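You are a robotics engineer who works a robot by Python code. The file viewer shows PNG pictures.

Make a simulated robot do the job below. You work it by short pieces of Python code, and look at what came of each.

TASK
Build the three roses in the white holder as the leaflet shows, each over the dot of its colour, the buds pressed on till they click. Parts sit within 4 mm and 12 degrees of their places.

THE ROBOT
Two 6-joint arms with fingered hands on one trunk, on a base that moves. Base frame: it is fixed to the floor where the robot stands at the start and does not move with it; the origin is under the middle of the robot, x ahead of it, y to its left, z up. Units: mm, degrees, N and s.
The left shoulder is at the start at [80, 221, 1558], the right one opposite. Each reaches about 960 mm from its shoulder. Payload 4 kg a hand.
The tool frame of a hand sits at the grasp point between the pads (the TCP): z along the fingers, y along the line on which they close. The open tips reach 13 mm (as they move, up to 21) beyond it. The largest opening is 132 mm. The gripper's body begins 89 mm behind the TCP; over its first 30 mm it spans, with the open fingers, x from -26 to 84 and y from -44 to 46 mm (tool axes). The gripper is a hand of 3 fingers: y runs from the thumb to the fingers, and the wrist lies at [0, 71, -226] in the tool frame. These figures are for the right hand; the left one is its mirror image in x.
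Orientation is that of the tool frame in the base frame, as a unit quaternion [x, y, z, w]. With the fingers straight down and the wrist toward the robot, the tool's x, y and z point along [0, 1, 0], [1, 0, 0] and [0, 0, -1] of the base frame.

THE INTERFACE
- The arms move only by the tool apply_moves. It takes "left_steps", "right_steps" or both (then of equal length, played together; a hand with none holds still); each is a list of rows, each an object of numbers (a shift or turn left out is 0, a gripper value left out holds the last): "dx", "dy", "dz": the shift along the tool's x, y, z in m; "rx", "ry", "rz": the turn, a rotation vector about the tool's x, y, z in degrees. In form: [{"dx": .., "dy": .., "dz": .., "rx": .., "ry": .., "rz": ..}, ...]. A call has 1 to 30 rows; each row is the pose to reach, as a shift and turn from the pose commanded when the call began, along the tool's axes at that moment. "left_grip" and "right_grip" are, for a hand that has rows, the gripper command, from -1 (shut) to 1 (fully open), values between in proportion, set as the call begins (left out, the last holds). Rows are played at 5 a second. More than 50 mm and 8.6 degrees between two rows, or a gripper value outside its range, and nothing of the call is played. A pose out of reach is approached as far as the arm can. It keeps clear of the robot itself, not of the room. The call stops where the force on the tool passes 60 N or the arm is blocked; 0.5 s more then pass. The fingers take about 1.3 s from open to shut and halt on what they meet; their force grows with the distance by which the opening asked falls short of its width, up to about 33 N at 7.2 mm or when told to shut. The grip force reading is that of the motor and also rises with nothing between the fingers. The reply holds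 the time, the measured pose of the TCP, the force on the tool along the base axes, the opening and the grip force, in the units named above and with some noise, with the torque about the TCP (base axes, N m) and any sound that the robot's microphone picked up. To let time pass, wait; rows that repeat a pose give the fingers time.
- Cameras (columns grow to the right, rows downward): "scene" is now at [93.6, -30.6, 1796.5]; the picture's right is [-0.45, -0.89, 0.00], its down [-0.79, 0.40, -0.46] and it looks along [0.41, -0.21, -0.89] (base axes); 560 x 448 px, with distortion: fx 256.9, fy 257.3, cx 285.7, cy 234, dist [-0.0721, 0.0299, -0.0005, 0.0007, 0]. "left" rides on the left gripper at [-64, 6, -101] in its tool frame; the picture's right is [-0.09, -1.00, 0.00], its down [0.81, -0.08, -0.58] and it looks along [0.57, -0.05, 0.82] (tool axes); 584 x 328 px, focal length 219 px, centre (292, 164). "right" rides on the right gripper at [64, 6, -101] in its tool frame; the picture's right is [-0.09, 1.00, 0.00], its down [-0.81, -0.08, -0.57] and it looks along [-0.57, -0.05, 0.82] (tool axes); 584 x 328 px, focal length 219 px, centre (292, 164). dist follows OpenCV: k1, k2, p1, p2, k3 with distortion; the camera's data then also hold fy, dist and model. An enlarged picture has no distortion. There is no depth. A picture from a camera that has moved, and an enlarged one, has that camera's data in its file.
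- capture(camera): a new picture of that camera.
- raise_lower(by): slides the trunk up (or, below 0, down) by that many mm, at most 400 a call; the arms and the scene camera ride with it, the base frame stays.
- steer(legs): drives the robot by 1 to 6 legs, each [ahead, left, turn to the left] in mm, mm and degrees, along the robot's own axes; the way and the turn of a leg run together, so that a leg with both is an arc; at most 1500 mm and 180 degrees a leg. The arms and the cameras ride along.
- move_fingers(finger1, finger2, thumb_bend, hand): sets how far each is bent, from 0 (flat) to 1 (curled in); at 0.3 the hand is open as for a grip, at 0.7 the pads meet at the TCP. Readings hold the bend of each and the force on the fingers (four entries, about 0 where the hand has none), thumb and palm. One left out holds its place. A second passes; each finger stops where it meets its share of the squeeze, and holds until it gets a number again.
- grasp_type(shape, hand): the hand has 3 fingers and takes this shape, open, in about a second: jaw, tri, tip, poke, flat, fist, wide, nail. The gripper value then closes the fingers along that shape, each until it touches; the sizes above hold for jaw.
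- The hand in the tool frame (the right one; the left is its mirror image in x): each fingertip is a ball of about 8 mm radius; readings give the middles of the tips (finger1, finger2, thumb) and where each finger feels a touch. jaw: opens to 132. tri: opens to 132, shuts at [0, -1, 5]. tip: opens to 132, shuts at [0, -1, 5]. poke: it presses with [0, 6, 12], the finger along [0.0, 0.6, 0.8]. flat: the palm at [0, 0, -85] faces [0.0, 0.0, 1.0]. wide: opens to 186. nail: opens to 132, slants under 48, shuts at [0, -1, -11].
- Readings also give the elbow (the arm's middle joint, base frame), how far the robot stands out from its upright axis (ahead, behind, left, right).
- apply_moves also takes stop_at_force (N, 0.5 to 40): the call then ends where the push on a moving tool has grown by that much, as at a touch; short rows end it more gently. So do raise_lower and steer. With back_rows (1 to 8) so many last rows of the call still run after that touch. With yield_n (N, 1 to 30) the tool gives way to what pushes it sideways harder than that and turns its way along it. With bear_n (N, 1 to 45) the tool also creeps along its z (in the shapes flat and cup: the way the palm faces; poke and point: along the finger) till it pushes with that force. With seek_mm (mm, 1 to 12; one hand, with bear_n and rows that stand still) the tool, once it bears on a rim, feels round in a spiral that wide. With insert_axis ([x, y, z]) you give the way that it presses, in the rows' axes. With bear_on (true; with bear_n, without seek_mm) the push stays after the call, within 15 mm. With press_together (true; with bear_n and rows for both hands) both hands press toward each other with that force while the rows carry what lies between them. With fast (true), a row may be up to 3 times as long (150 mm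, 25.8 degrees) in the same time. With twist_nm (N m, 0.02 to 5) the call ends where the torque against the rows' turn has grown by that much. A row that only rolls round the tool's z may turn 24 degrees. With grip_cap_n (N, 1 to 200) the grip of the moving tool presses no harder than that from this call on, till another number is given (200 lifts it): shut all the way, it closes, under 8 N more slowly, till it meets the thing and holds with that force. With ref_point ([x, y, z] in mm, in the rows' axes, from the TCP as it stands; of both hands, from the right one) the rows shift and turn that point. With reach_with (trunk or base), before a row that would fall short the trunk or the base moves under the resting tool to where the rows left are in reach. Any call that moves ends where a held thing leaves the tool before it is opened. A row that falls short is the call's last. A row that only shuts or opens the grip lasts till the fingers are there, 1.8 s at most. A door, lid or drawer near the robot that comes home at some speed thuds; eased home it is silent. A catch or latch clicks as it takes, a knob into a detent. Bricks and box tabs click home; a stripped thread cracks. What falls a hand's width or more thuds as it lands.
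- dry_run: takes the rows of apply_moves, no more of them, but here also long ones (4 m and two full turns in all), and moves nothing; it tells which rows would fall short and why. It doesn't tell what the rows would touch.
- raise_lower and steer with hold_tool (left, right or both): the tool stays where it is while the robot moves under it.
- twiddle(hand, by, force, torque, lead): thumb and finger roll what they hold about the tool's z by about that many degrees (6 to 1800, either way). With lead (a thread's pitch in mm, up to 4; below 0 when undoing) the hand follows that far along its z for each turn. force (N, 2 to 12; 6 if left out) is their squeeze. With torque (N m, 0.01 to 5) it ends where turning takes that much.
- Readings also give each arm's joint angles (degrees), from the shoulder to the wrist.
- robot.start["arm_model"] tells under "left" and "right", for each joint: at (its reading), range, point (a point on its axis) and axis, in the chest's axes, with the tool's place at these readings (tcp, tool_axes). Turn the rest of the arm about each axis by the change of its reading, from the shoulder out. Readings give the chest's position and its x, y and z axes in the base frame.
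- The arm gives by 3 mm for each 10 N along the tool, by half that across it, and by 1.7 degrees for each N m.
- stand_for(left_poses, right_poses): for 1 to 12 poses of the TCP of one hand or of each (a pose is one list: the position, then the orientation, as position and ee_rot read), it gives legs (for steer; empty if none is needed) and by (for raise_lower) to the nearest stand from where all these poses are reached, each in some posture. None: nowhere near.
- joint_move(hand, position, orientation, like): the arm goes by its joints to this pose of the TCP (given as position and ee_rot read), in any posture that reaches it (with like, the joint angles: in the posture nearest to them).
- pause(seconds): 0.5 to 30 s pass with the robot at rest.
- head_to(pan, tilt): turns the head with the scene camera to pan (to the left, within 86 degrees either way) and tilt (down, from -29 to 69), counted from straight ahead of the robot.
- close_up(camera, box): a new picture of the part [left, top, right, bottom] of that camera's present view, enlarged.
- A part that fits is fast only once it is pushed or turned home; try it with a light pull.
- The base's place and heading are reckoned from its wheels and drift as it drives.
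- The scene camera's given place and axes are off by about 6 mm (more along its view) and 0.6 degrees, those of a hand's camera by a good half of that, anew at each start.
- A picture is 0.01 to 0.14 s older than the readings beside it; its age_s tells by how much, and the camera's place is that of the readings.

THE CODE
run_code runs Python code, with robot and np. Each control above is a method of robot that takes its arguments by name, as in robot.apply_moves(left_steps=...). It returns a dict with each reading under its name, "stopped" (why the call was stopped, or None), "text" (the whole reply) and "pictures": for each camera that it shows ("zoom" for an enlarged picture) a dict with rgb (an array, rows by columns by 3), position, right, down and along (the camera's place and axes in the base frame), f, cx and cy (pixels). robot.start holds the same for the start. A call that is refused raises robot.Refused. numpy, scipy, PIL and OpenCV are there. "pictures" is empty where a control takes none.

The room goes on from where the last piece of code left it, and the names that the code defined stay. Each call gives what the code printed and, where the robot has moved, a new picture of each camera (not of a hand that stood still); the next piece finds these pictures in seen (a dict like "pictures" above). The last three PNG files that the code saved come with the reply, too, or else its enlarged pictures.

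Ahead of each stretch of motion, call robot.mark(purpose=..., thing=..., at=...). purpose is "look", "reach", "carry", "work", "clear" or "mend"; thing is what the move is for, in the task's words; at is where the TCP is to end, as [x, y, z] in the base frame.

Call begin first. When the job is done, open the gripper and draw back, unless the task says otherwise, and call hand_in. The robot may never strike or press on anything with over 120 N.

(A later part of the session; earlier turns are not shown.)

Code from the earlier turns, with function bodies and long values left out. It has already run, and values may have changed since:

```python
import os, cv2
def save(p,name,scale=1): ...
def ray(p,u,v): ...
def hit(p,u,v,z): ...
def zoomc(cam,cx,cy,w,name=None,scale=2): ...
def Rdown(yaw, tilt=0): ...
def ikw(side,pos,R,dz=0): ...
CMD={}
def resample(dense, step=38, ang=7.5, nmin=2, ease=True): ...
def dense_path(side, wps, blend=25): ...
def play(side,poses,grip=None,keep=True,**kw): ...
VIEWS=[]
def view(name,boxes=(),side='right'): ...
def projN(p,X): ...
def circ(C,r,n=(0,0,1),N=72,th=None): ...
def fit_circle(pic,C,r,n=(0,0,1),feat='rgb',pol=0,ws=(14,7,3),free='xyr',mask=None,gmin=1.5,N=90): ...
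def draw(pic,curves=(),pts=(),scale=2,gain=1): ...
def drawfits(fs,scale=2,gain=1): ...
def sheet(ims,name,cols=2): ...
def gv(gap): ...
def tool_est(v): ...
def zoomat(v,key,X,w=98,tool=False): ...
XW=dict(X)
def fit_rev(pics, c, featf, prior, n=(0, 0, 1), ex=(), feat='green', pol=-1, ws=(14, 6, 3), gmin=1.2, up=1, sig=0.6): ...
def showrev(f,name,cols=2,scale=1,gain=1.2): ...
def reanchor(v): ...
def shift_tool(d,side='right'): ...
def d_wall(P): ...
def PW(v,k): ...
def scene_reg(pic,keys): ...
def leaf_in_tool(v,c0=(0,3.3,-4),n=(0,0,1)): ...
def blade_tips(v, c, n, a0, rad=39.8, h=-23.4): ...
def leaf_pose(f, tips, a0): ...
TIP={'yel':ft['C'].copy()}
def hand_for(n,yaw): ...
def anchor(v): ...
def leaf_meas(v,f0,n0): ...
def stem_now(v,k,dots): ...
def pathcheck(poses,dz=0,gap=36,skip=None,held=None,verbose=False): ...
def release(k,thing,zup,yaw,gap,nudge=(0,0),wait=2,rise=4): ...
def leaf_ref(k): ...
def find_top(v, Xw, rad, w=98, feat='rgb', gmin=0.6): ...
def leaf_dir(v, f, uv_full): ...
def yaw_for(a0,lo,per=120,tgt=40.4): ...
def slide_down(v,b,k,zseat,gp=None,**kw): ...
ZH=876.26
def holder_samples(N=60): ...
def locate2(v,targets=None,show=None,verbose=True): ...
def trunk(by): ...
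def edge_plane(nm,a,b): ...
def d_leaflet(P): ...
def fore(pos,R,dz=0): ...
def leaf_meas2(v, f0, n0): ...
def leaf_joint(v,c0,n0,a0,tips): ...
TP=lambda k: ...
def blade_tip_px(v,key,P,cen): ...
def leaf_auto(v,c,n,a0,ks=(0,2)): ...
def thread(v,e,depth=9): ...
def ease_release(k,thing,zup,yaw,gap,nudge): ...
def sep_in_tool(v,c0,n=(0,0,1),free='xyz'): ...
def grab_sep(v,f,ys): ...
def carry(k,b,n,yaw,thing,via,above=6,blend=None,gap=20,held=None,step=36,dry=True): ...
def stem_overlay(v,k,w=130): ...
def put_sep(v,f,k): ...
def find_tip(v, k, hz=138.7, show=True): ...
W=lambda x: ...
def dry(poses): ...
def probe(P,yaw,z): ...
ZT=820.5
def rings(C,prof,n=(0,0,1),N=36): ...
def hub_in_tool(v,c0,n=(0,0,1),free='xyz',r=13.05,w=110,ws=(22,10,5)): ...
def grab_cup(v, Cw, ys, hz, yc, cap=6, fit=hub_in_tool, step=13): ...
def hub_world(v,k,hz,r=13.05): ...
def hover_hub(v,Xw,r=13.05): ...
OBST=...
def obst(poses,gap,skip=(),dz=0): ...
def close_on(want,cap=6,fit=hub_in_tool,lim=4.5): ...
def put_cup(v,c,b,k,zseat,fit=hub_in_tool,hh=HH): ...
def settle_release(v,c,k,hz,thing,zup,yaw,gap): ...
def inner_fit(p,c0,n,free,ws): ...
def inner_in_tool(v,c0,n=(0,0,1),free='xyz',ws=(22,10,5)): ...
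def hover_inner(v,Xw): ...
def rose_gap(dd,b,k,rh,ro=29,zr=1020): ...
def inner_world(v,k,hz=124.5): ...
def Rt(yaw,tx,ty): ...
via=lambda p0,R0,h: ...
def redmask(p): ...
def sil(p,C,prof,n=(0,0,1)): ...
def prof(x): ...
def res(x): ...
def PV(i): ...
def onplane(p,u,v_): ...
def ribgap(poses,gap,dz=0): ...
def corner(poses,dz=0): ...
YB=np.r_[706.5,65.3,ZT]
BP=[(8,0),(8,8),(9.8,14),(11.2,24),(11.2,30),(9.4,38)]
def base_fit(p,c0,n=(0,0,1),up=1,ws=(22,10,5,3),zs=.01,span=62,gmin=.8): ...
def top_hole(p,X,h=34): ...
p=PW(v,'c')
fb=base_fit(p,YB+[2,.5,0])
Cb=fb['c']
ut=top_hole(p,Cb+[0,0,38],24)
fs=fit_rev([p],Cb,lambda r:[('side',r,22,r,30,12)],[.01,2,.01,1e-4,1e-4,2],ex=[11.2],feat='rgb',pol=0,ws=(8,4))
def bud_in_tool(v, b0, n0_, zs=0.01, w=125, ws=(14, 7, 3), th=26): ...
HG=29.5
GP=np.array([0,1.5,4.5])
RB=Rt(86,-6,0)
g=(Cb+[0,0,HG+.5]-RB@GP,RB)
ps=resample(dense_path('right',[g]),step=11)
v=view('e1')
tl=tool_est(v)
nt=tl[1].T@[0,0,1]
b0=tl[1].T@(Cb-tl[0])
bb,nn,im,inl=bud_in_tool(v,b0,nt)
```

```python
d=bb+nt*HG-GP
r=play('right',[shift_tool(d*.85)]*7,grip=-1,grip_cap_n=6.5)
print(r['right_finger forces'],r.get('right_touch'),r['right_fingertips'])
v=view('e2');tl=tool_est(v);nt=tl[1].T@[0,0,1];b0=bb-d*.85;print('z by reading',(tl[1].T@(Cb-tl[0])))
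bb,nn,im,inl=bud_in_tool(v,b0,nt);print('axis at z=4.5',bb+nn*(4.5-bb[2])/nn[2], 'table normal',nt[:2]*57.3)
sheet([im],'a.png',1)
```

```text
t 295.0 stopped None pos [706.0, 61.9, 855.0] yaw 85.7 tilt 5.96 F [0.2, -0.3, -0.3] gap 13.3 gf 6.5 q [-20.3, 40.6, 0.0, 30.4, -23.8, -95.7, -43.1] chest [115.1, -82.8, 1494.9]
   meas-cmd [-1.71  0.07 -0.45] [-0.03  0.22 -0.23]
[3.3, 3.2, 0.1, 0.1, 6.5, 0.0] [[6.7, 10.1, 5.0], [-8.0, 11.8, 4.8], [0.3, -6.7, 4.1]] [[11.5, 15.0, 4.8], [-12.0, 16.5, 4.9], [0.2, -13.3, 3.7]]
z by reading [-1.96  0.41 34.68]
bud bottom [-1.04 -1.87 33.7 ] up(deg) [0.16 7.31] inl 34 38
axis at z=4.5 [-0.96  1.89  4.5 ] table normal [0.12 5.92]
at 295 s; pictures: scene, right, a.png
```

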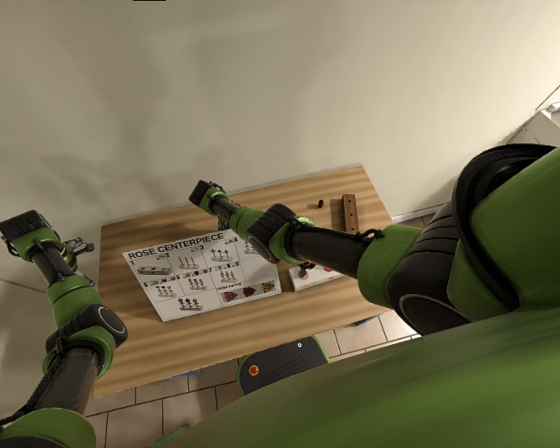

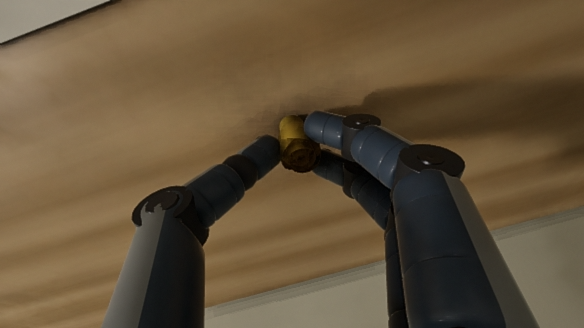

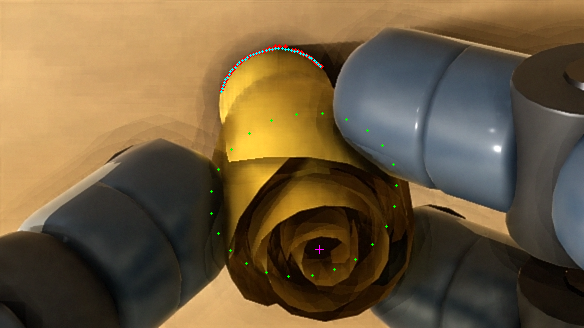

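```python
k='yel';reanchor(v);OBST.pop('ybud',None);b=bb.copy();n=nn.copy()
p0,R0=CMD['right'];yaw=113;Rn=hand_for(n,yaw);h=(TIP[k]+[0,0,7]-Rn@b,Rn)
RB=Rt(84,-6,0)
via=lambda p0,R0,h:[(p0+[4,-4,24],RB),(np.r_[765,0,893],Rt(87,-6,0)),(np.r_[790,-130,935],Rt(98,-4,0)),(np.r_[625,-320,1070],Rt(114,-4,0)),(h[0]+[0,0,14],h[1])]
bl=[12,40,60,50,10]
dd=dense_path('right',via(p0,R0,h)+[h],blend=bl);ps=resample(dd,step=36)
print(pathcheck(ps,gap=14,skip=k,verbose=True),corner(ps),rose_gap(dd,b,k,8,20,1028),dry(ps))
```

```text
[710.  58. 874.] 84 [ -19.   38.    0.   38.  -24. -100.  -45.] 15 14 119 123
[733.  34. 885.] 85 [ -16.   38.    0.   40.  -26. -101.  -49.] 14 22 100 119
[755.   6. 892.] 87 [ -13.   38.    0.   42.  -28. -100.  -54.] 15 25 84 116
[769. -26. 901.] 89 [ -10.   36.    0.   47.  -30. -100.  -61.] 15 22 77 105
[776. -59. 912.] 92 [  -7.   33.    0.   54.  -32. -101.  -68.] 14 24 77 92
[781. -93. 924.] 95 [  -4.   30.    0.   60.  -34. -101.  -75.] 14 32 79 82
[ 779. -126.  938.] 98 [  -1.   27.    0.   68.  -36. -101.  -82.] 14 44 89 72
[ 766. -155.  954.] 100 [   1.   23.    0.   77.  -37. -103.  -89.] 12 58 108 63
[ 746. -180.  971.] 102 [   3.   18.    0.   86.  -37. -104.  -95.] 11 73 133 59
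[ 726. -204.  988.] 104 [   5.   14.    0.   95.  -38. -105. -101.] 10 91 159 58
[ 705. -228. 1005.] 106 [   8.   11.    0.  102.  -38. -106. -107.] 9 113 185 60
[ 684. -252. 1022.] 108 [  10.    8.    0.  109.  -37. -107. -113.] 8 134 210 65
[ 663. -276. 1039.] 110 [  14.    5.    0.  116.  -37. -107. -120.] 8 148 234 70
[ 641. -300. 1055.] 112 [  17.    3.    0.  122.  -35. -107. -126.] 8 164 258 78
[ 614. -321. 1066.] 113 [  21.   -0.    0.  127.  -34. -107. -130.] 8 182 288 69
[ 583. -337. 1070.] 114 [  25.   -4.    0.  132.  -31. -107. -134.] 8 200 320 58
[ 550. -351. 1070.] 113 [  29.   -8.    0.  137.  -29. -106. -136.] 9 219 355 52
[ 524. -362. 1068.] 113 [  33.  -12.    0.  140.  -27. -105. -139.] 7 236 382 50
[ 522. -363. 1056.] 113 [  33.  -13.    0.  138.  -26. -103. -138.] 9 235 384 43
{'j': 7, 'leaflet': 14, 'wall': 77, 'rose': 43} [56, 64, 69, 68, 67, 74, 86, 100, 115, 133, 154, 178, 202, 227, 252, 275, 298, 316, 314] 6.6 every row is in reach
at 295 s; pictures: scene
```

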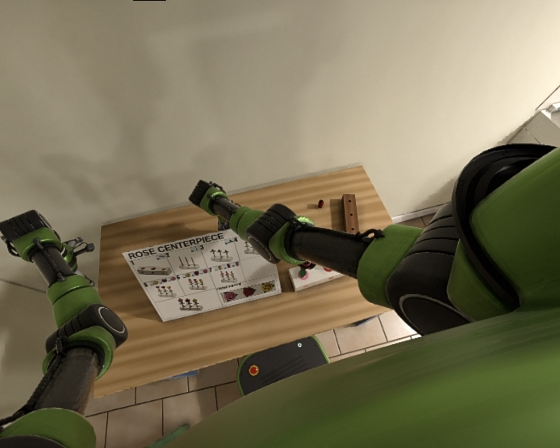

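```python
via=lambda p0,R0,h:[(p0+[6,-3,26],RB),(np.r_[767,0,893],Rt(87,-6,0)),(np.r_[790,-130,935],Rt(98,-4,0)),(np.r_[625,-320,1072],Rt(114,-4,0)),(h[0]+[0,0,17],h[1])]
ps=resample(dense_path('right',via(p0,R0,h)+[h],blend=bl),step=36);print(corner(ps)[:4],dry(ps+[(h[0]-[0,0,22],h[1])]))
assert dry(ps+[(h[0]-[0,0,22],h[1])]).startswith('every')
r=carry(k,b,n,yaw,'yellow bud',via,above=7,blend=bl,held=[(0,0,10,12),(0,-2,26,9)],gap=14,step=36)
v=view('ybudc');locate2(v)
b,n,im,inl=bud_in_tool(v,b,n,ws=(6,3))
e=W(b)-TIP[k];print('e',e,'axis in world',(v['tool'][1]@n)[:2]*57.3)
zoomat(v,'st',TIP[k]+[0,0,0],150);p=PW(v,'st');C=np.r_[TIP[k][:2],ZH]
sheet([im,draw(p,rings(C,[(28,142.5),(19,151),(3,138.7)]),[],1,1.4)],'a.png')
```

```text
[57, 65, 70, 70] every row is in reach
20 {'j': 7, 'leaflet': 15, 'wall': 75, 'rose': 43}
t 300.4 stopped None pos [520.7, -363.7, 1055.0] yaw 113.0 tilt 7.34 F [-1.1, 0.1, -0.4] gap 13.3 gf 6.4 q [33.1, -13.4, 0.0, 138.6, -26.5, -103.0, -137.8] chest [112.4, -85.8, 1495.8]
   meas-cmd [-0.96 -0.63 -0.62] [-0.09  0.2   0.02]
[3.0, 3.6, 0.1, 0.1, 6.2, 0.1] [[6.8, 10.3, 6.2], [-8.0, 11.2, 6.0], [-0.1, -6.5, 4.3]] [[11.5, 15.0, 4.8], [-12.0, 16.5, 4.9], [0.2, -13.3, 3.7]]
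locate: corr [-1.83 -0.97  0.2 ] sd [0.03 0.03 0.08] inl 446 / 553 tool-cmd [-2.32 -1.43 -0.42]
bud bottom [-1.11 -2.17 33.7 ] up(deg) [-0.87  8.06] inl 40 40
e [-2.2  -1.72  6.54] axis in world [0.74 1.15]
at 300 s; pictures: scene, right, a.png
```

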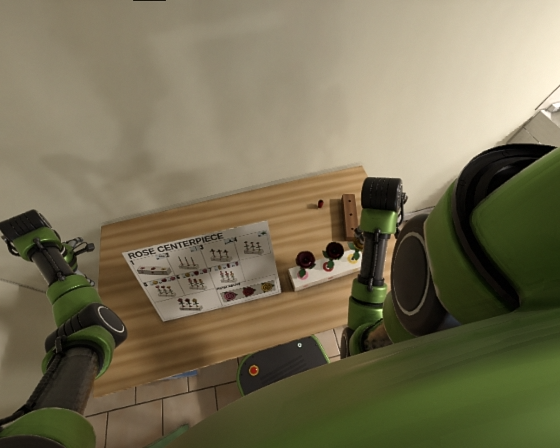

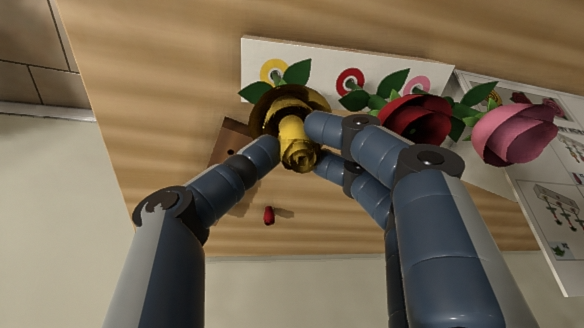

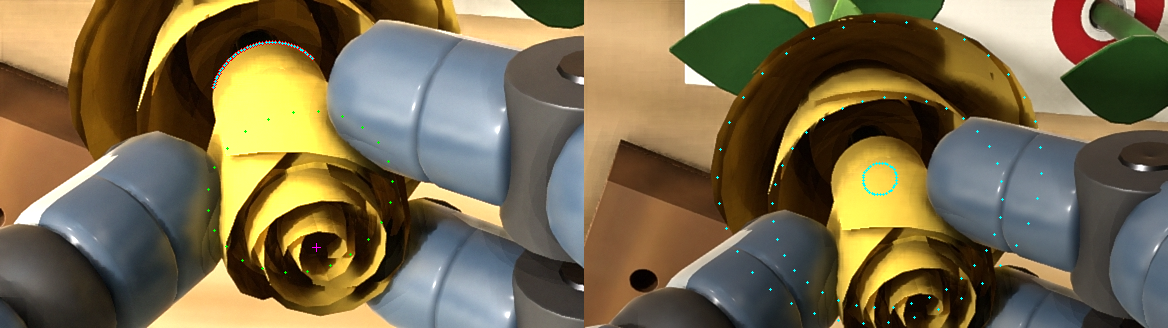

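```python
n=np.array([-.2/57.3,7.5/57.3,-1]);n/=np.linalg.norm(n)
anchor(v)
r=thread(v,e*[.8,.8,1],6.3);print(r['right_finger forces'],r.get('right_touch'));print(r['text'][-300:])
v=view('s1');locate2(v)
b2,n2,im,inl=bud_in_tool(v,b,n,ws=(6,3),span=40)
print('base-tip',W(b2)-TIP[k],'base-dot',W(b2)-XW[k])
zoomat(v,'st',TIP[k]+[0,0,0],150);p=PW(v,'st');C=np.r_[TIP[k][:2],ZH]
sheet([im,draw(p,rings(C,[(28,142.5),(19,151),(3,138.7)]),[],1,1.4)],'a.png')
```

```text
t 302.2 stopped None pos [523.8, -362.0, 1042.9] yaw 113.0 tilt 7.34 F [-0.4, 0.2, -0.2] gap 13.3 gf 6.6 q [32.8, -14.0, 0.0, 136.8, -26.4, -101.0, -136.5] chest [112.3, -85.8, 1495.8]
   meas-cmd [2.71 1.13 0.54] [-0.03  0.12 -0.01]
[3.2, 3.6, 0.0, 0.1, 6.3, 0.0] [[6.5, 9.6, 5.6], [-8.2, 10.8, 5.4], [-0.1, -7.2, 4.2]]
[20.0, -30.0]
trunk travel left (down, up): [-749.0, 91.0]
robot x, y, heading: [105.1, -91.7, 19.5]
stands out: [742.0, 290.0, 460.0, 464.0]
chest position: [112.3, -85.8, 1495.8]
chest axes: [[0.9421, 0.3354, -0.0021], [-0.3354, 0.9421, -0.0003], [0.0019, 0.001, 1.0]]
head pan, tilt: [-26.8, 62.6]
locate: corr [-0.28 -0.79  1.05] sd [0.03 0.03 0.08] inl 425 / 503 tool-cmd [ 1.26 -0.5   0.83]
Traceback (most recent call last):
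  File "code196", line 5, in <module>
    b2,n2,im,inl=bud_in_tool(v,b,n,ws=(6,3),span=40)
                 ~~~~~~~~~~~^^^^^^^^^^^^^^^^^^^^^^^^
TypeError: bud_in_tool() got an unexpected keyword argument 'span'
at 302 s; pictures: scene, right, 1117_zoom.png, 1118_zoom.png, 1119_zoom.png
```

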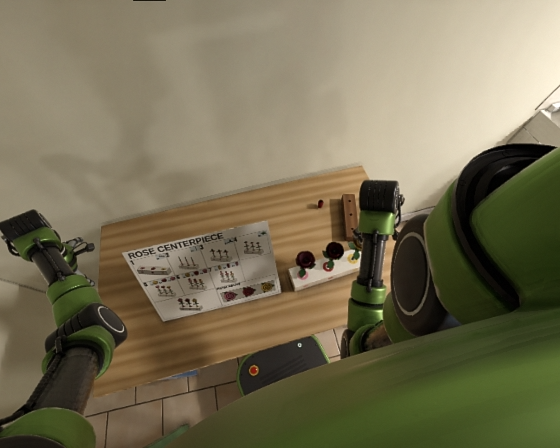

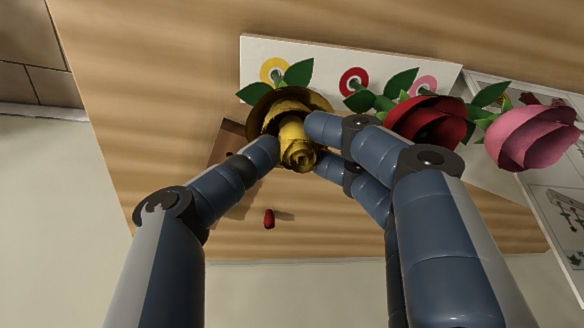

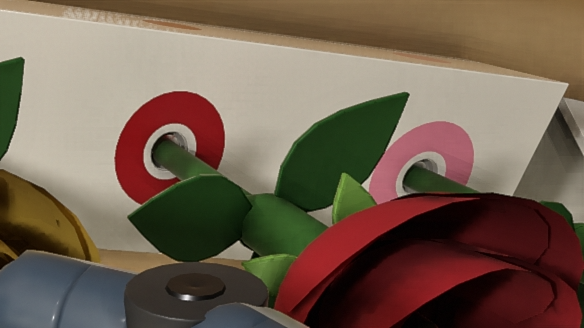

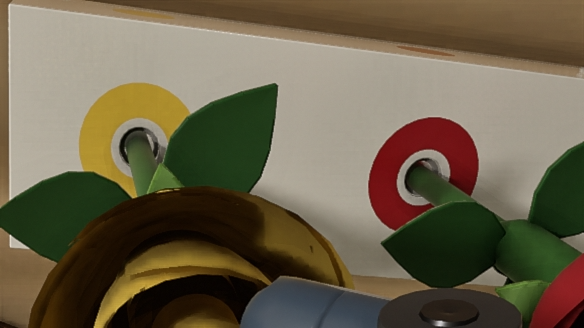

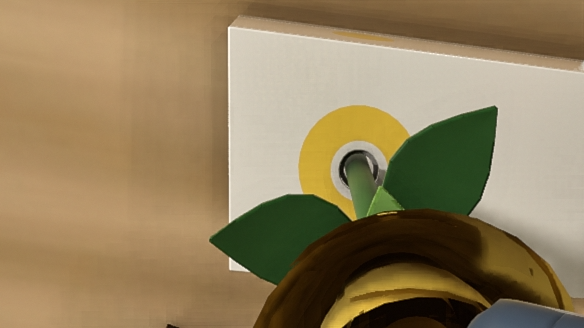

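```python
b2,n2,im,inl=bud_in_tool(v,b,n,ws=(6,3))
print('base-tip',W(b2)-TIP[k],'base-dot',W(b2)-XW[k])
zoomat(v,'st',TIP[k]+[0,0,0],150);p=PW(v,'st');C=np.r_[TIP[k][:2],ZH]
sheet([im,draw(p,rings(C,[(28,142.5),(19,151),(3,138.7)]),[],1,1.4)],'a.png')
print(r['text'])
```

```text
bud bottom [-1.09 -2.14 33.7 ] up(deg) [-0.96  7.98] inl 40 40
base-tip [ 0.78 -0.83 -5.46] base-dot [  2.76   2.06 133.24]
t: 302.2
left_position: [588.7, 539.1, 972.4]
left_ee_rot: [0.571, 0.797, 0.188, 0.061]
left_force: [-0.3, 1.3, -0.5]
left_torque: [0.01, 0.04, -0.01]
left_finger_gap: 131.7
left_gripper_force: 0.0
left_shape: jaw
left_bend: [0.3, 0.3, 0.3]
left_finger forces: [0.0, 0.0, 0.1, 0.0, 0.0, 0.0]
left_fingertips: [[-12.0, 74.3, 5.2], [11.7, 73.7, 4.6], [0.2, -75.0, 3.4]]
left_joint angles: [17.7, 34.6, 0.0, 61.6, -12.5, -111.4, -19.2]
left_elbow: [305.9, 295.9, 1209.4]
right_position: [523.8, -362.0, 1042.9]
right_ee_rot: [-0.199, 0.978, 0.062, -0.016]
right_force: [-0.4, 0.2, -0.2]
right_torque: [-0.03, 0.0, -0.02]
right_finger_gap: 13.3
right_gripper_force: 6.6
right_shape: jaw
right_bend: [0.66, 0.65, 0.66]
right_finger forces: [3.2, 3.6, 0.0, 0.1, 6.3, 0.0]
right_fingertips: [[11.5, 15.0, 4.8], [-12.0, 16.5, 4.9], [0.2, -13.3, 3.7]]
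right_touch: [[6.5, 9.6, 5.6], [-8.2, 10.8, 5.4], [-0.1, -7.2, 4.2]]
right_joint angles: [32.8, -14.0, 0.0, 136.8, -26.4, -101.0, -136.5]
right_elbow: [208.3, -255.0, 1123.3]
right joints allow a turn about the tool's z of: [20.0, -30.0]
trunk travel left (down, up): [-749.0, 91.0]
robot x, y, heading: [105.1, -91.7, 19.5]
stands out: [742.0, 290.0, 460.0, 464.0]
chest position: [112.3, -85.8, 1495.8]
chest axes: [[0.9421, 0.3354, -0.0021], [-0.3354, 0.9421, -0.0003], [0.0019, 0.001, 1.0]]
head pan, tilt: [-26.8, 62.6]
at 302 s; pictures: a.png
```

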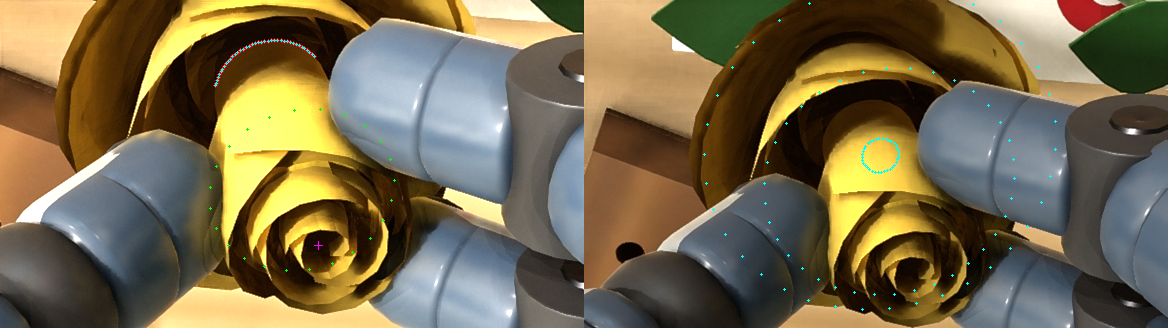

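```python
b=b2.copy();p0,R0=CMD['right'];d=np.r_[(XW[k]-W(b))[:2]*.85,0]
r=play('right',[(p0+d*s_-[0,0,z],R0) for s_,z in ((.6,1.2),(1,2.4),(1,3.4),(1,4.4))],stop_at_force=2);print(r['right_finger forces'],r.get('right_touch'),r.get('sound'),[x for x in r.keys() if 'sound' in x or 'heard' in x])
v=view('s2');locate2(v)
b2,n2,im,inl=bud_in_tool(v,b,n,ws=(6,3))
print('base-dot',W(b2)-XW[k],'thumb ball',W(r['right_fingertips'][2])-XW[k])
zoomat(v,'st',TIP[k]+[0,0,0],150);p=PW(v,'st');C=np.r_[W(b2)[:2],ZH]
sheet([im,draw(p,rings(C,[(28,142.5),(19,151)]),[],1,1.4)],'a.png')
```

```text
t 303.7 stopped stopped in row 4 (right hand): the force on the tool changed by as much as was asked; the commanded pose now lies on the row's line, as far along as the tool got pos [521.6, -365.0, 1040.4] yaw 113.0 tilt 7.34 F [-0.1, -0.1, -0.3] gap 14.1 gf 6.2 q [33.2, -14.5, 0.0, 136.7, -26.2, -100.3, -136.6] chest [112.3, -85.8, 1495.8]
[3.3, 4.5, 0.1, 0.1, 8.1, 0.0] [[7.3, 9.7, 5.8], [-9.2, 11.5, 6.1], [0.3, -7.7, 4.6]] None []
locate: corr [-0.78 -0.14  0.5 ] sd [0.03 0.03 0.08] inl 432 / 508 tool-cmd [-0.72 -0.14  0.35]
bud bottom [-1.39 -2.37 33.7 ] up(deg) [-0.49  8.02] inl 40 40
base-dot [  1.62   0.46 130.77] thumb ball [  6.06 -13.6  159.13]
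at 304 s; pictures: scene, a.png
```

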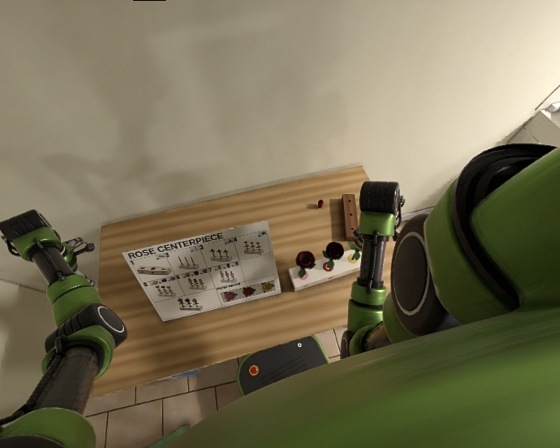

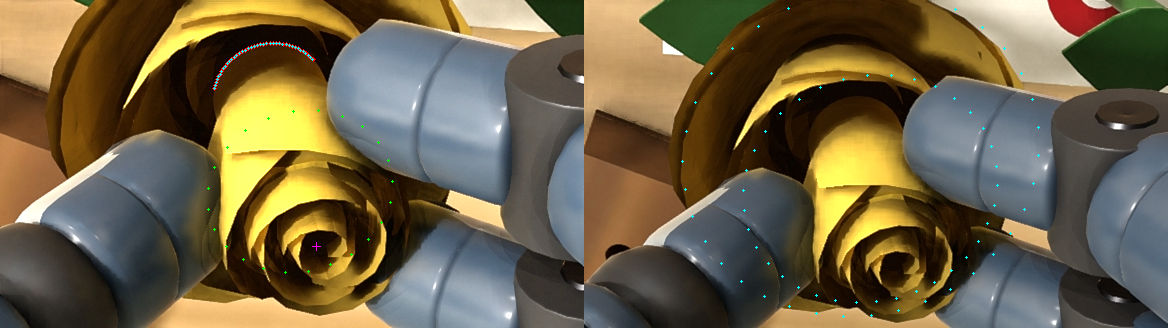

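```python
anchor(v);p0,R0=CMD['right']
robot.mark(purpose='clear',thing='yellow bud',at=list(XW[k]+[0,0,188]))
r=play('right',[(p0+[-.8,-.2,.6],R0)]*2,grip=-1,grip_cap_n=1)
yaw=110;off=Rdown(yaw)@[0,1.5,0]
r=release(k,'yellow bud',1063,yaw,25,nudge=-off[:2],wait=1)
v=view('b3');locate2(v)
def bud_world(v,k,hb=126,w=98):
    g=np.r_[XW[k][:2],ZH+hb];zoomat(v,'bud',g+[0,0,24],w);return PW(v,'bud')
p=bud_world(v,k,w=130);C=np.r_[XW[k][:2],ZH]
sheet([draw(p,rings(C,[(19,151),(8,124.7),(9.4,162.7)]),[C+[0,0,162.7]],2,1.3)],'a.png',1)
save(zoomc('scene',360,245,50),'b.png',1)
```

```text
t 304.6 stopped None pos [520.7, -364.8, 1040.8] yaw 113.0 tilt 7.34 F [0.0, 0.5, 1.6] gap 11.8 gf 0.6 q [33.3, -14.6, 0.0, 137.0, -26.2, -100.5, -136.7] chest [112.2, -85.7, 1495.8]
   meas-cmd [ 0.62  0.54 -0.55] [-0.02  0.02 -0.01]
{'j': 7, 'leaflet': 229, 'wall': 385, 'rose': 30}
t 306.9 stopped None pos [520.8, -362.9, 1062.7] yaw 110.0 tilt 0.16 F [0.1, -0.6, -0.2] gap 24.9 gf 0.0 q [27.0, -15.7, 0.0, 140.7, -35.5, -101.1, -132.0] chest [112.0, -85.6, 1495.8]
   meas-cmd [ 0.7   1.85 -0.3 ] [-0.09 -0.13  0.04]
locate: corr [-0.3  -0.43  1.15] sd [0.03 0.03 0.08] inl 399 / 493 tool-cmd [0.27 0.28 0.85]
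at 307 s; pictures: scene, right, a.png, b.png
```

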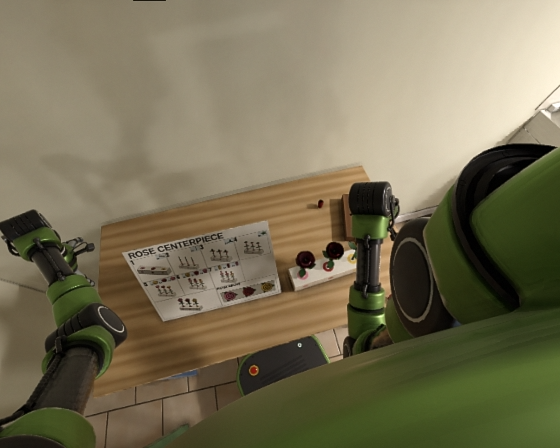

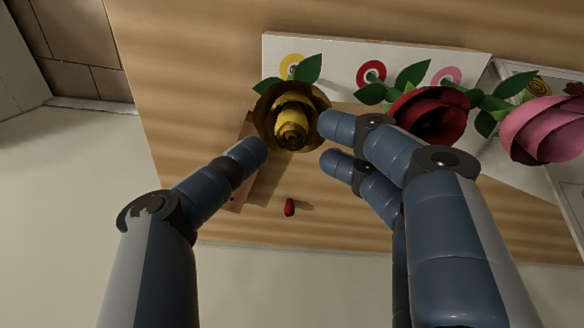

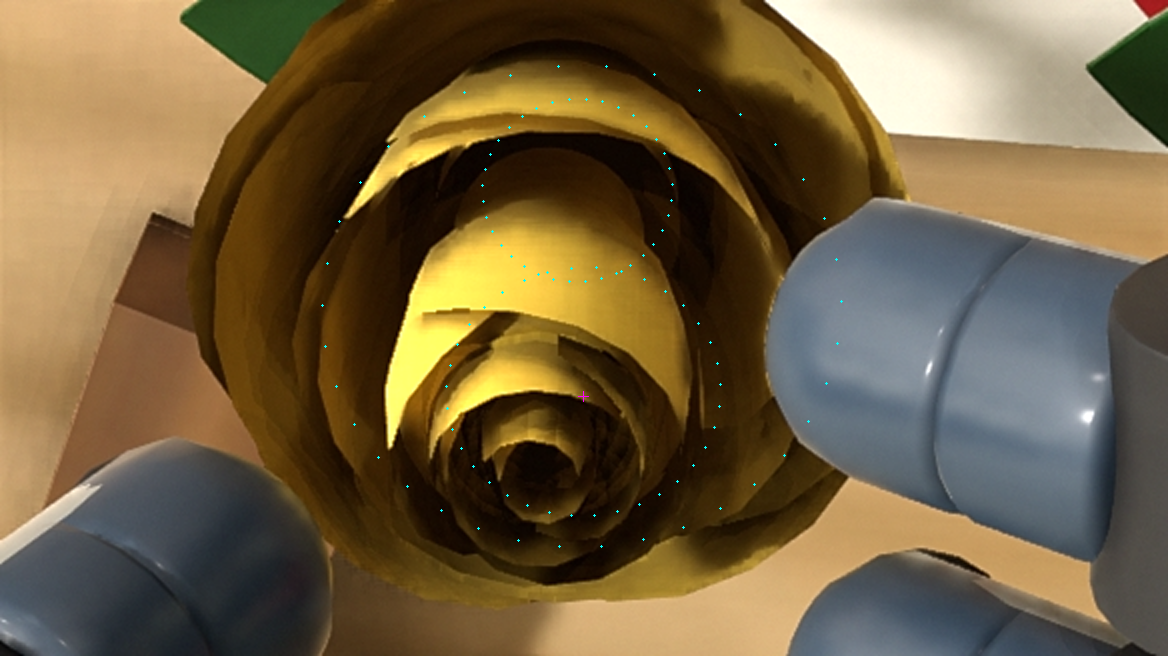

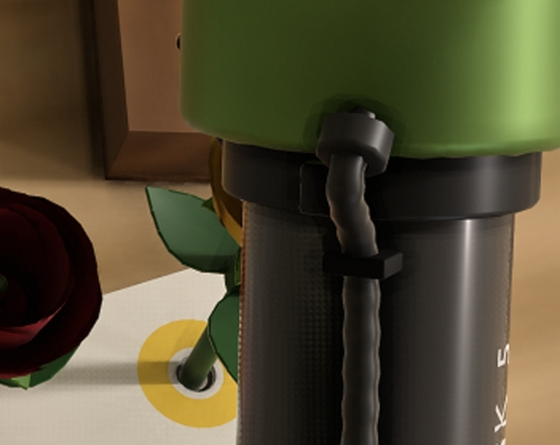

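```python
def rose_state(v,k,g0=(0,0),hb=126,w=170,show=True):
    # lean from the outer cup's rim, then the bud's height along that axis
    C=np.r_[XW[k][:2]+g0,ZH];zoomat(v,'rose',C+[0,0,143],w);p=PW(v,'rose')
    fo=fit_circle(p,C+[0,0,141.5],27.6,free='xy',ws=(16,9,6),gmin=2.,feat='rgb',N=120)
    lean=(fo['C']-XW[k])[:2]/(141.5+14);ax=lambda h:np.r_[XW[k][:2]+lean*(h+14),ZH+h]
    zoomat(v,'bud',ax(hb+22),110);q=PW(v,'bud');ut=top_hole(q,ax(hb+38),40)
    hs=np.arange(155,178,.1);U=projN(q,np.array([ax(h) for h in hs]));i=np.linalg.norm(U-ut,axis=1).argmin()
    print(k,'lean at rim',(fo['C']-XW[k])[:2],fo['inl'],'top h %.1f'%hs[i],'miss px %.1f'%np.linalg.norm(U[i]-ut))
    im=draw(q,[circ(ax(hs[i]-38),8,N=30),circ(ax(151),19,N=40)],[ax(hs[i])],1,1.6)
    return ax,hs[i],[drawfits([fo],1,1.4),im]
ax,ht,I=rose_state(v,k,(3,-2));sheet(I,'a.png')
```

```text
yel lean at rim [ 3.3  -1.25] 30 top h 167.0 miss px 6.8
at 307 s; pictures: a.png
```

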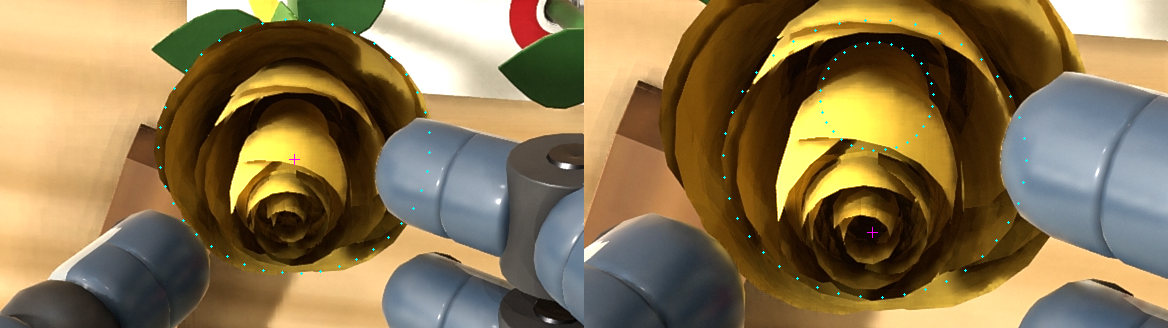

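```python
anchor(v);R=Rdown(110);top=ax(ht)+np.r_[(R@[0,-.8,0])[:2],0];print(top-XW[k])
g=(top+[0,0,7.3+5+3]-R@[0,1.5,0],R)
robot.mark(purpose='work',thing='yellow bud',at=list(g[0]-[0,0,7.5]))
p0,R0=CMD['right']
r=play('right',[(p0+(g[0]-p0)*[.7,.7,.3],R),(p0+(g[0]-p0)*[.9,.9,1],R)],grip=-1,grip_cap_n=200);print(r['right_fingertips'],r['right_finger forces'])
v=view('p0');locate2(v);print('bud top in tool',v['tool'][1].T@(top-v['tool'][0]))
zoomat(v,'c',[0,0,15],170,True);sheet([v['z']['c']['rgb']],'a.png',1)
```

```text
[  4.11  -2.2  167.01]
t 307.8 stopped None pos [525.3, -366.8, 1058.8] yaw 110.0 tilt 0.16 F [0.3, -0.3, -0.4] gap 0.0 gf 8.2 q [27.6, -15.6, 0.0, 139.6, -35.1, -100.0, -131.8] chest [112.3, -85.8, 1495.8]
   meas-cmd [ 1.47 -0.1   0.24] [-0.09 -0.13  0.04]
[[11.9, 7.1, 4.9], [-12.0, 8.6, 5.0], [-0.1, -8.3, 4.1]] [0.0, 0.1, 0.0, 0.0, 0.0, 0.0]
locate: corr [-0.75 -0.48  0.17] sd [0.03 0.03 0.08] inl 401 / 492 tool-cmd [ 0.13 -0.34 -0.29]
bud top in tool [-0.25  1.52 15.01]
at 308 s; pictures: scene, right, a.png
```

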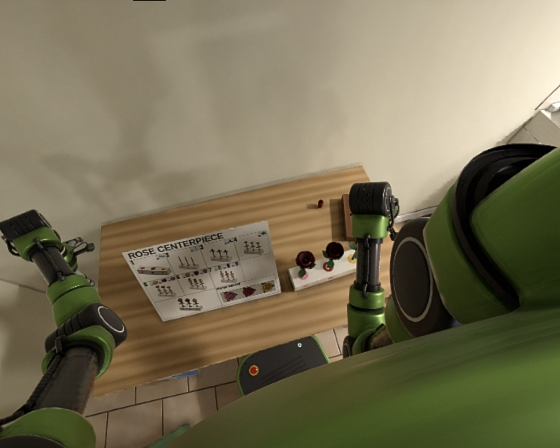

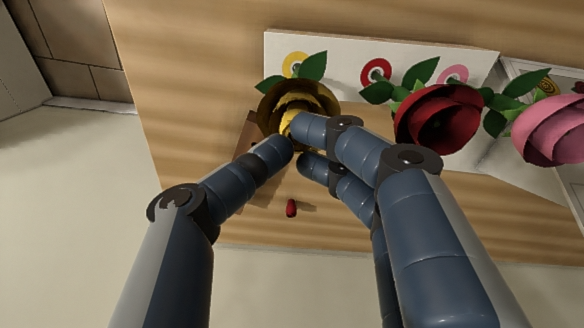

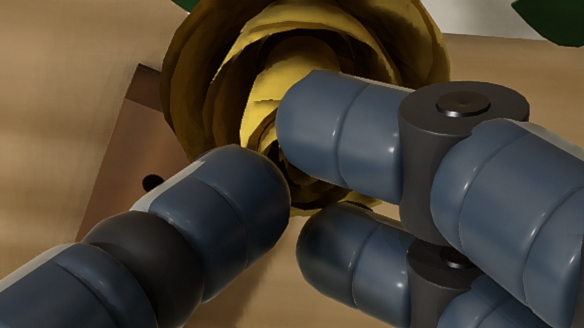

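```python
def sounds(r): return [l for l in r['text'].split('\n') if not l.startswith(('left','right','t:','trunk','robot x','stands','chest','head'))]
r=play('right',[tuple(CMD['right'])]*6,bear_n=15,keep=False)
print(sounds(r),r['right_finger forces'],r.get('right_touch'),r['right_fingertips'],r['right_torque'])
v=view('p1');locate2(v);print('tcp-dot',v['tool'][0]-XW[k])
zoomat(v,'c',[0,0,15],170,True);sheet([v['z']['c']['rgb']],'a.png',1)
```

```text
t 309.2 stopped None pos [524.6, -365.0, 1049.9] yaw 110.1 tilt 0.67 F [-0.1, 0.3, 15.9] gap 0.0 gf 32.5 q [27.4, -16.4, 0.0, 138.5, -35.1, -98.4, -130.5] chest [112.2, -84.8, 1496.1]
['heard: snap'] [0.0, 0.1, 0.0, 0.0, 0.0, 0.0] None [[11.8, -1.1, 2.1], [-11.9, -0.9, 1.1], [-0.5, 1.8, -1.2]] [0.0, 0.01, -0.04]
locate: corr [-0.72 -0.96  0.87] sd [0.03 0.03 0.08] inl 406 / 496 tool-cmd [-0.69 -1.37  0.61]
tcp-dot [  4.32  -3.04 174.26]
at 309 s; pictures: scene, right, a.png
```

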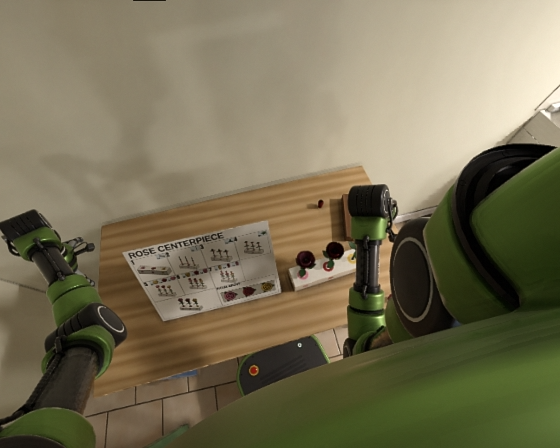

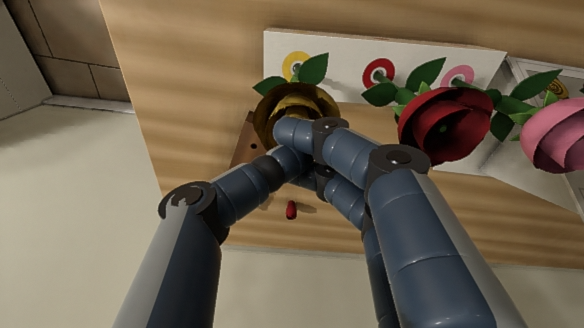

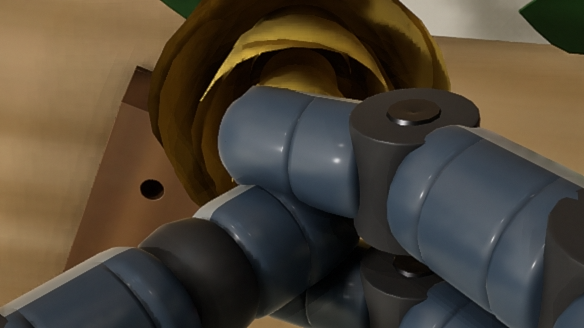

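```python
anchor(v);p0,R0=CMD['right'];R=Rdown(110)
r=play('right',[(p0+[0,0,4],R),(p0+[0,0,8],R)])
r=play('right',[(p0+[0,0,8],R)],grip=gv(30),grip_cap_n=6);print(r['right_fingertips'],sounds(r))
v=view('p2');locate2(v)
ax,ht,I=rose_state(v,k,(4,-2),hb=124.7);sheet(I,'a.png')
```

```text
t 310.5 stopped None pos [525.1, -365.2, 1052.0] yaw 110.1 tilt 0.57 F [-0.3, 0.8, -0.3] gap 0.0 gf 33.4 q [27.7, -15.5, 0.0, 138.7, -34.7, -99.9, -131.7] chest [113.5, -86.4, 1495.0]
   meas-cmd [ 1.19  1.17 -6.51] [0.39 0.42 0.15]
t 311.5 stopped None pos [524.7, -365.3, 1052.2] yaw 110.1 tilt 0.57 F [0.6, 0.5, 1.0] gap 30.9 gf 0.1 q [27.8, -15.5, 0.0, 138.7, -34.7, -99.9, -131.7] chest [113.5, -86.4, 1495.0]
   meas-cmd [ 0.79  1.07 -6.31] [0.39 0.42 0.15]
[[12.0, 23.9, 6.3], [-12.3, 23.0, 4.6], [0.3, -23.5, 4.0]] []
locate: corr [-1.45 -0.08 -1.28] sd [0.03 0.03 0.08] inl 399 / 477 tool-cmd [-1.03  0.16 -4.76]
yel lean at rim [ 4.41 -3.53] 23 top h 166.2 miss px 5.9
at 312 s; pictures: scene, right, a.png
```

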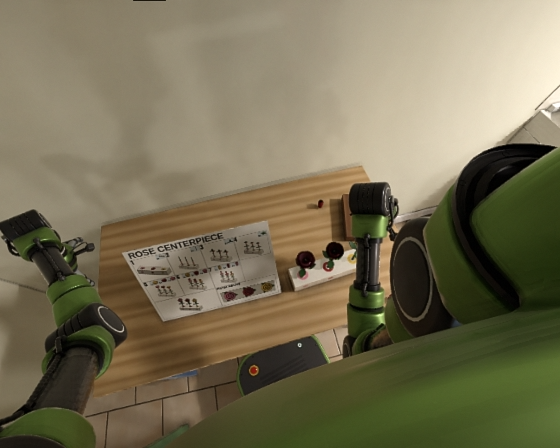

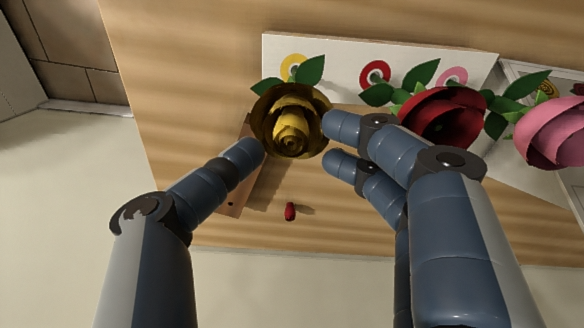

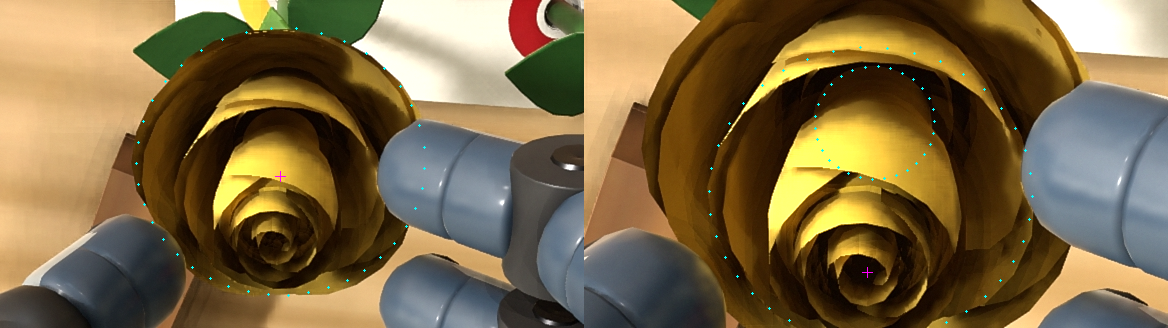

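```python
vref=[x for x in VIEWS if x['name']=='s3' and 'hub' in x['z']][-1];vb3=[x for x in VIEWS if x['name']=='b3'][-1]
def ortho(p,C,half=30,s=10):
    g=np.arange(-half,half,1/s);R=Rdown(110);X=C+(-g[:,None,None])*R[:,0]+g[None,:,None]*R[:,1]
    U=projN(p,X.reshape(-1,3)).astype(np.float32).reshape(len(g),len(g),2)
    return cv2.remap(p['rgb'],U[...,0],U[...,1],cv2.INTER_CUBIC)
C=np.r_[XW['yel'][:2],ZH+150]
O=[ortho(PW(vref,'hub'),C),ortho(PW(vb3,'bud'),C),ortho(PW(v,'bud'),C)]
sheet([np.clip(o*1.6,0,255).astype(np.uint8) for o in O],'a.png',3)
def edge(o): 
    g=cv2.GaussianBlur(np.log(o.astype(np.float32).sum(2)+30),(0,0),1.5);return np.hypot(*np.gradient(g))
T=edge(O[0]);ys_,xs_=slice(95,235),slice(130,470)
for o in O[1:]:
    m=cv2.matchTemplate(edge(o),T[ys_,xs_],cv2.TM_CCOEFF_NORMED);i,j=np.unravel_index(m.argmax(),m.shape);print(m.max(),(i-95)/10,(j-130)/10)
```

```text
0.4938187 0.2 -3.9
0.48768413 0.5 -6.5
at 312 s; pictures: a.png
```

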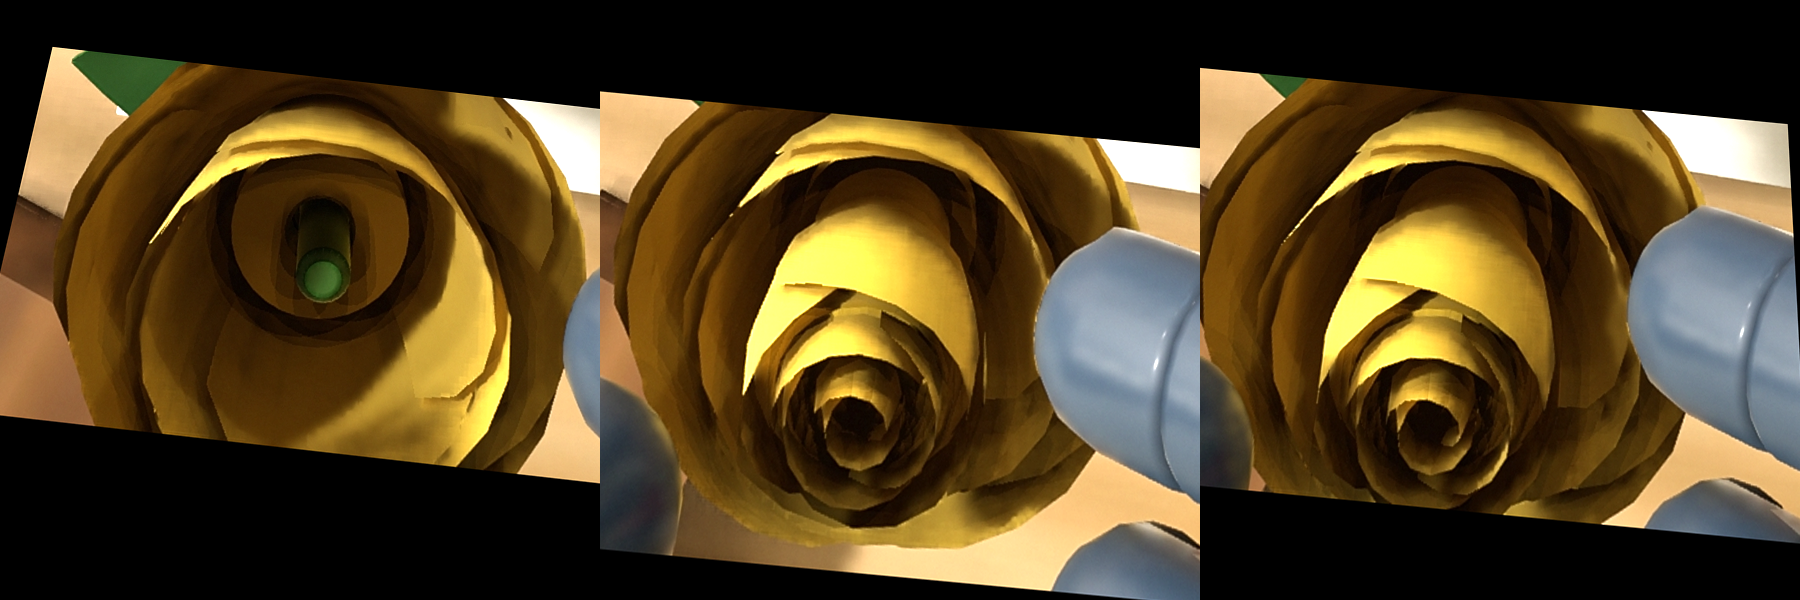

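```python
R=Rdown(110)
def from_ortho(u,v_): return C+(-(v_/10-30))*R[:,0]+(u/10-30)*R[:,1]
for vv,ctr,tp,bs in ((vb3,(4.09,-.76),(255,417),(279,168)),(v,(5.26,-3.1),(230,422),(258,167))):
    o=PW(vv,'bud')['position'];ctr=np.array(ctr);ax=lambda h:np.r_[XW[k][:2]+ctr*(h+14)/164,ZH+h]
    d=from_ortho(*tp)-o;d/=np.linalg.norm(d);hs=np.arange(110,180,.1);e_=[np.linalg.norm(np.cross(ax(h)-o,d)) for h in hs];i=np.argmin(e_)
    d2=from_ortho(*bs)-o;d2/=np.linalg.norm(d2);e2=[np.linalg.norm(np.cross(ax(h)+8*R[:,0]-o,d2)) for h in hs];j=np.argmin(e2)
    print(vv['name'],'top h %.1f miss %.2f'%(hs[i],e_[i]),'base h %.1f miss %.2f'%(hs[j],e2[j]))
```

```text
b3 top h 164.8 miss 1.34 base h 127.1 miss 1.23
p2 top h 164.3 miss 1.05 base h 126.8 miss 1.00
at 312 s; pictures: none, as the robot has not moved
```

```python
anchor(v);R=Rdown(110);A=np.r_[XW[k][:2]+[5.8,-4.0],ZH+160.8]
g=(A+[0,0,5]-R@[0,2,0],R);p0,R0=CMD['right']
robot.mark(purpose='work',thing='yellow bud',at=list(g[0]))
r=play('right',[(p0+(g[0]-p0)*[.8,.8,.5],R),(p0+(g[0]-p0)*[.85,.85,.92],R)])
v=view('q0');locate2(v);d=v['tool'][1].T@(A-v['tool'][0])-[0,2,5];print('d',d)
if np.linalg.norm(d)<3.5:
    r=play('right',[shift_tool(d*.8)]*5,grip=-1,grip_cap_n=6.5)
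    print(r['right_finger forces'],r.get('right_touch'),r['right_fingertips'],sounds(r))
    v=view('q1');locate2(v);print('tcp-dot',v['tool'][0]-XW[k])
    Q1=zoomat(v,'c',[0,2,22],170,True);sheet([Q1['rgb']],'a.png',1)
```

```text
t 312.5 stopped None pos [526.6, -369.1, 1042.9] yaw 110.1 tilt 0.57 F [-0.3, -0.5, 0.2] gap 31.1 gf 0.1 q [28.4, -16.1, 0.0, 137.1, -34.3, -97.9, -130.9] chest [113.4, -86.4, 1495.0]
   meas-cmd [ 1.   -0.33 -0.1 ] [0.39 0.42 0.15]
locate: corr [-1.34  0.33  0.72] sd [0.03 0.04 0.09] inl 382 / 452 tool-cmd [-1.04 -0.14 -0.1 ]
d [-1.33 -0.84  0.84]
t 313.9 stopped None pos [527.2, -368.9, 1043.4] yaw 110.1 tilt 0.57 F [-0.9, 2.6, 1.9] gap 14.3 gf 6.3 q [28.4, -15.8, 0.0, 136.9, -34.1, -98.0, -131.0] chest [113.6, -84.9, 1495.1]
   meas-cmd [0.37 0.13 1.07] [0.39 0.42 0.15]
[3.6, 4.7, 0.1, 0.0, 3.5, 0.0] [[6.3, 13.2, 11.0], [-7.3, 13.0, 10.9], [-0.4, -5.6, 5.1]] [[11.3, 14.8, 5.2], [-12.9, 15.8, 5.4], [-0.2, -13.0, 2.9]] ['heard: pop']
locate: corr [-1.49  0.68  0.78] sd [0.03 0.04 0.09] inl 379 / 448 tool-cmd [-1.23  0.85  0.76]
tcp-dot [  6.01  -4.85 166.84]
at 314 s; pictures: scene, right, a.png
```

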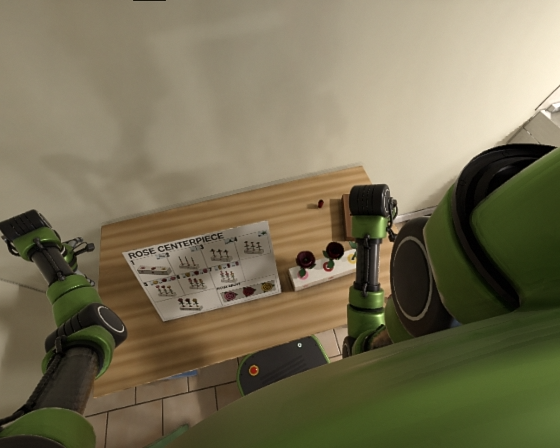

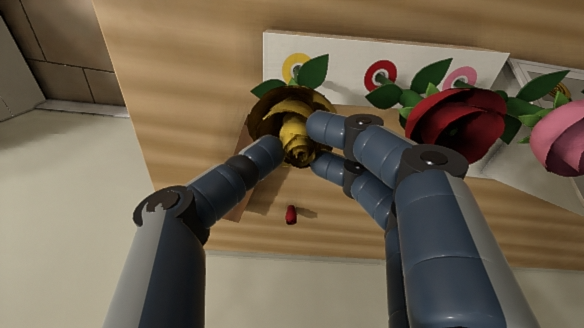

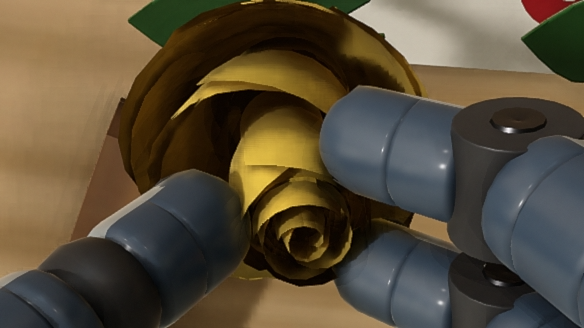

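```python
z1=zoomc('right',290,125,130);z2=zoomc('right',292,85,130)
q0v=[x for x in VIEWS if x['name']=='q0'][-1]
sheet([cv2.resize(np.clip(z1['rgb']*1.7,0,255).astype(np.uint8),None,fx=2,fy=2,interpolation=cv2.INTER_CUBIC)],'a.png',1)
sheet([cv2.resize(np.clip(x['full']['rgb'][30:190,210:400]*1.5,0,255).astype(np.uint8),None,fx=3.5,fy=3.5,interpolation=cv2.INTER_CUBIC) for x in (q0v,v)],'b.png',2)
save(zoomc('scene',360,245,50),'c.png',1)
```

```text
at 314 s; pictures: a.png, b.png, c.png
```

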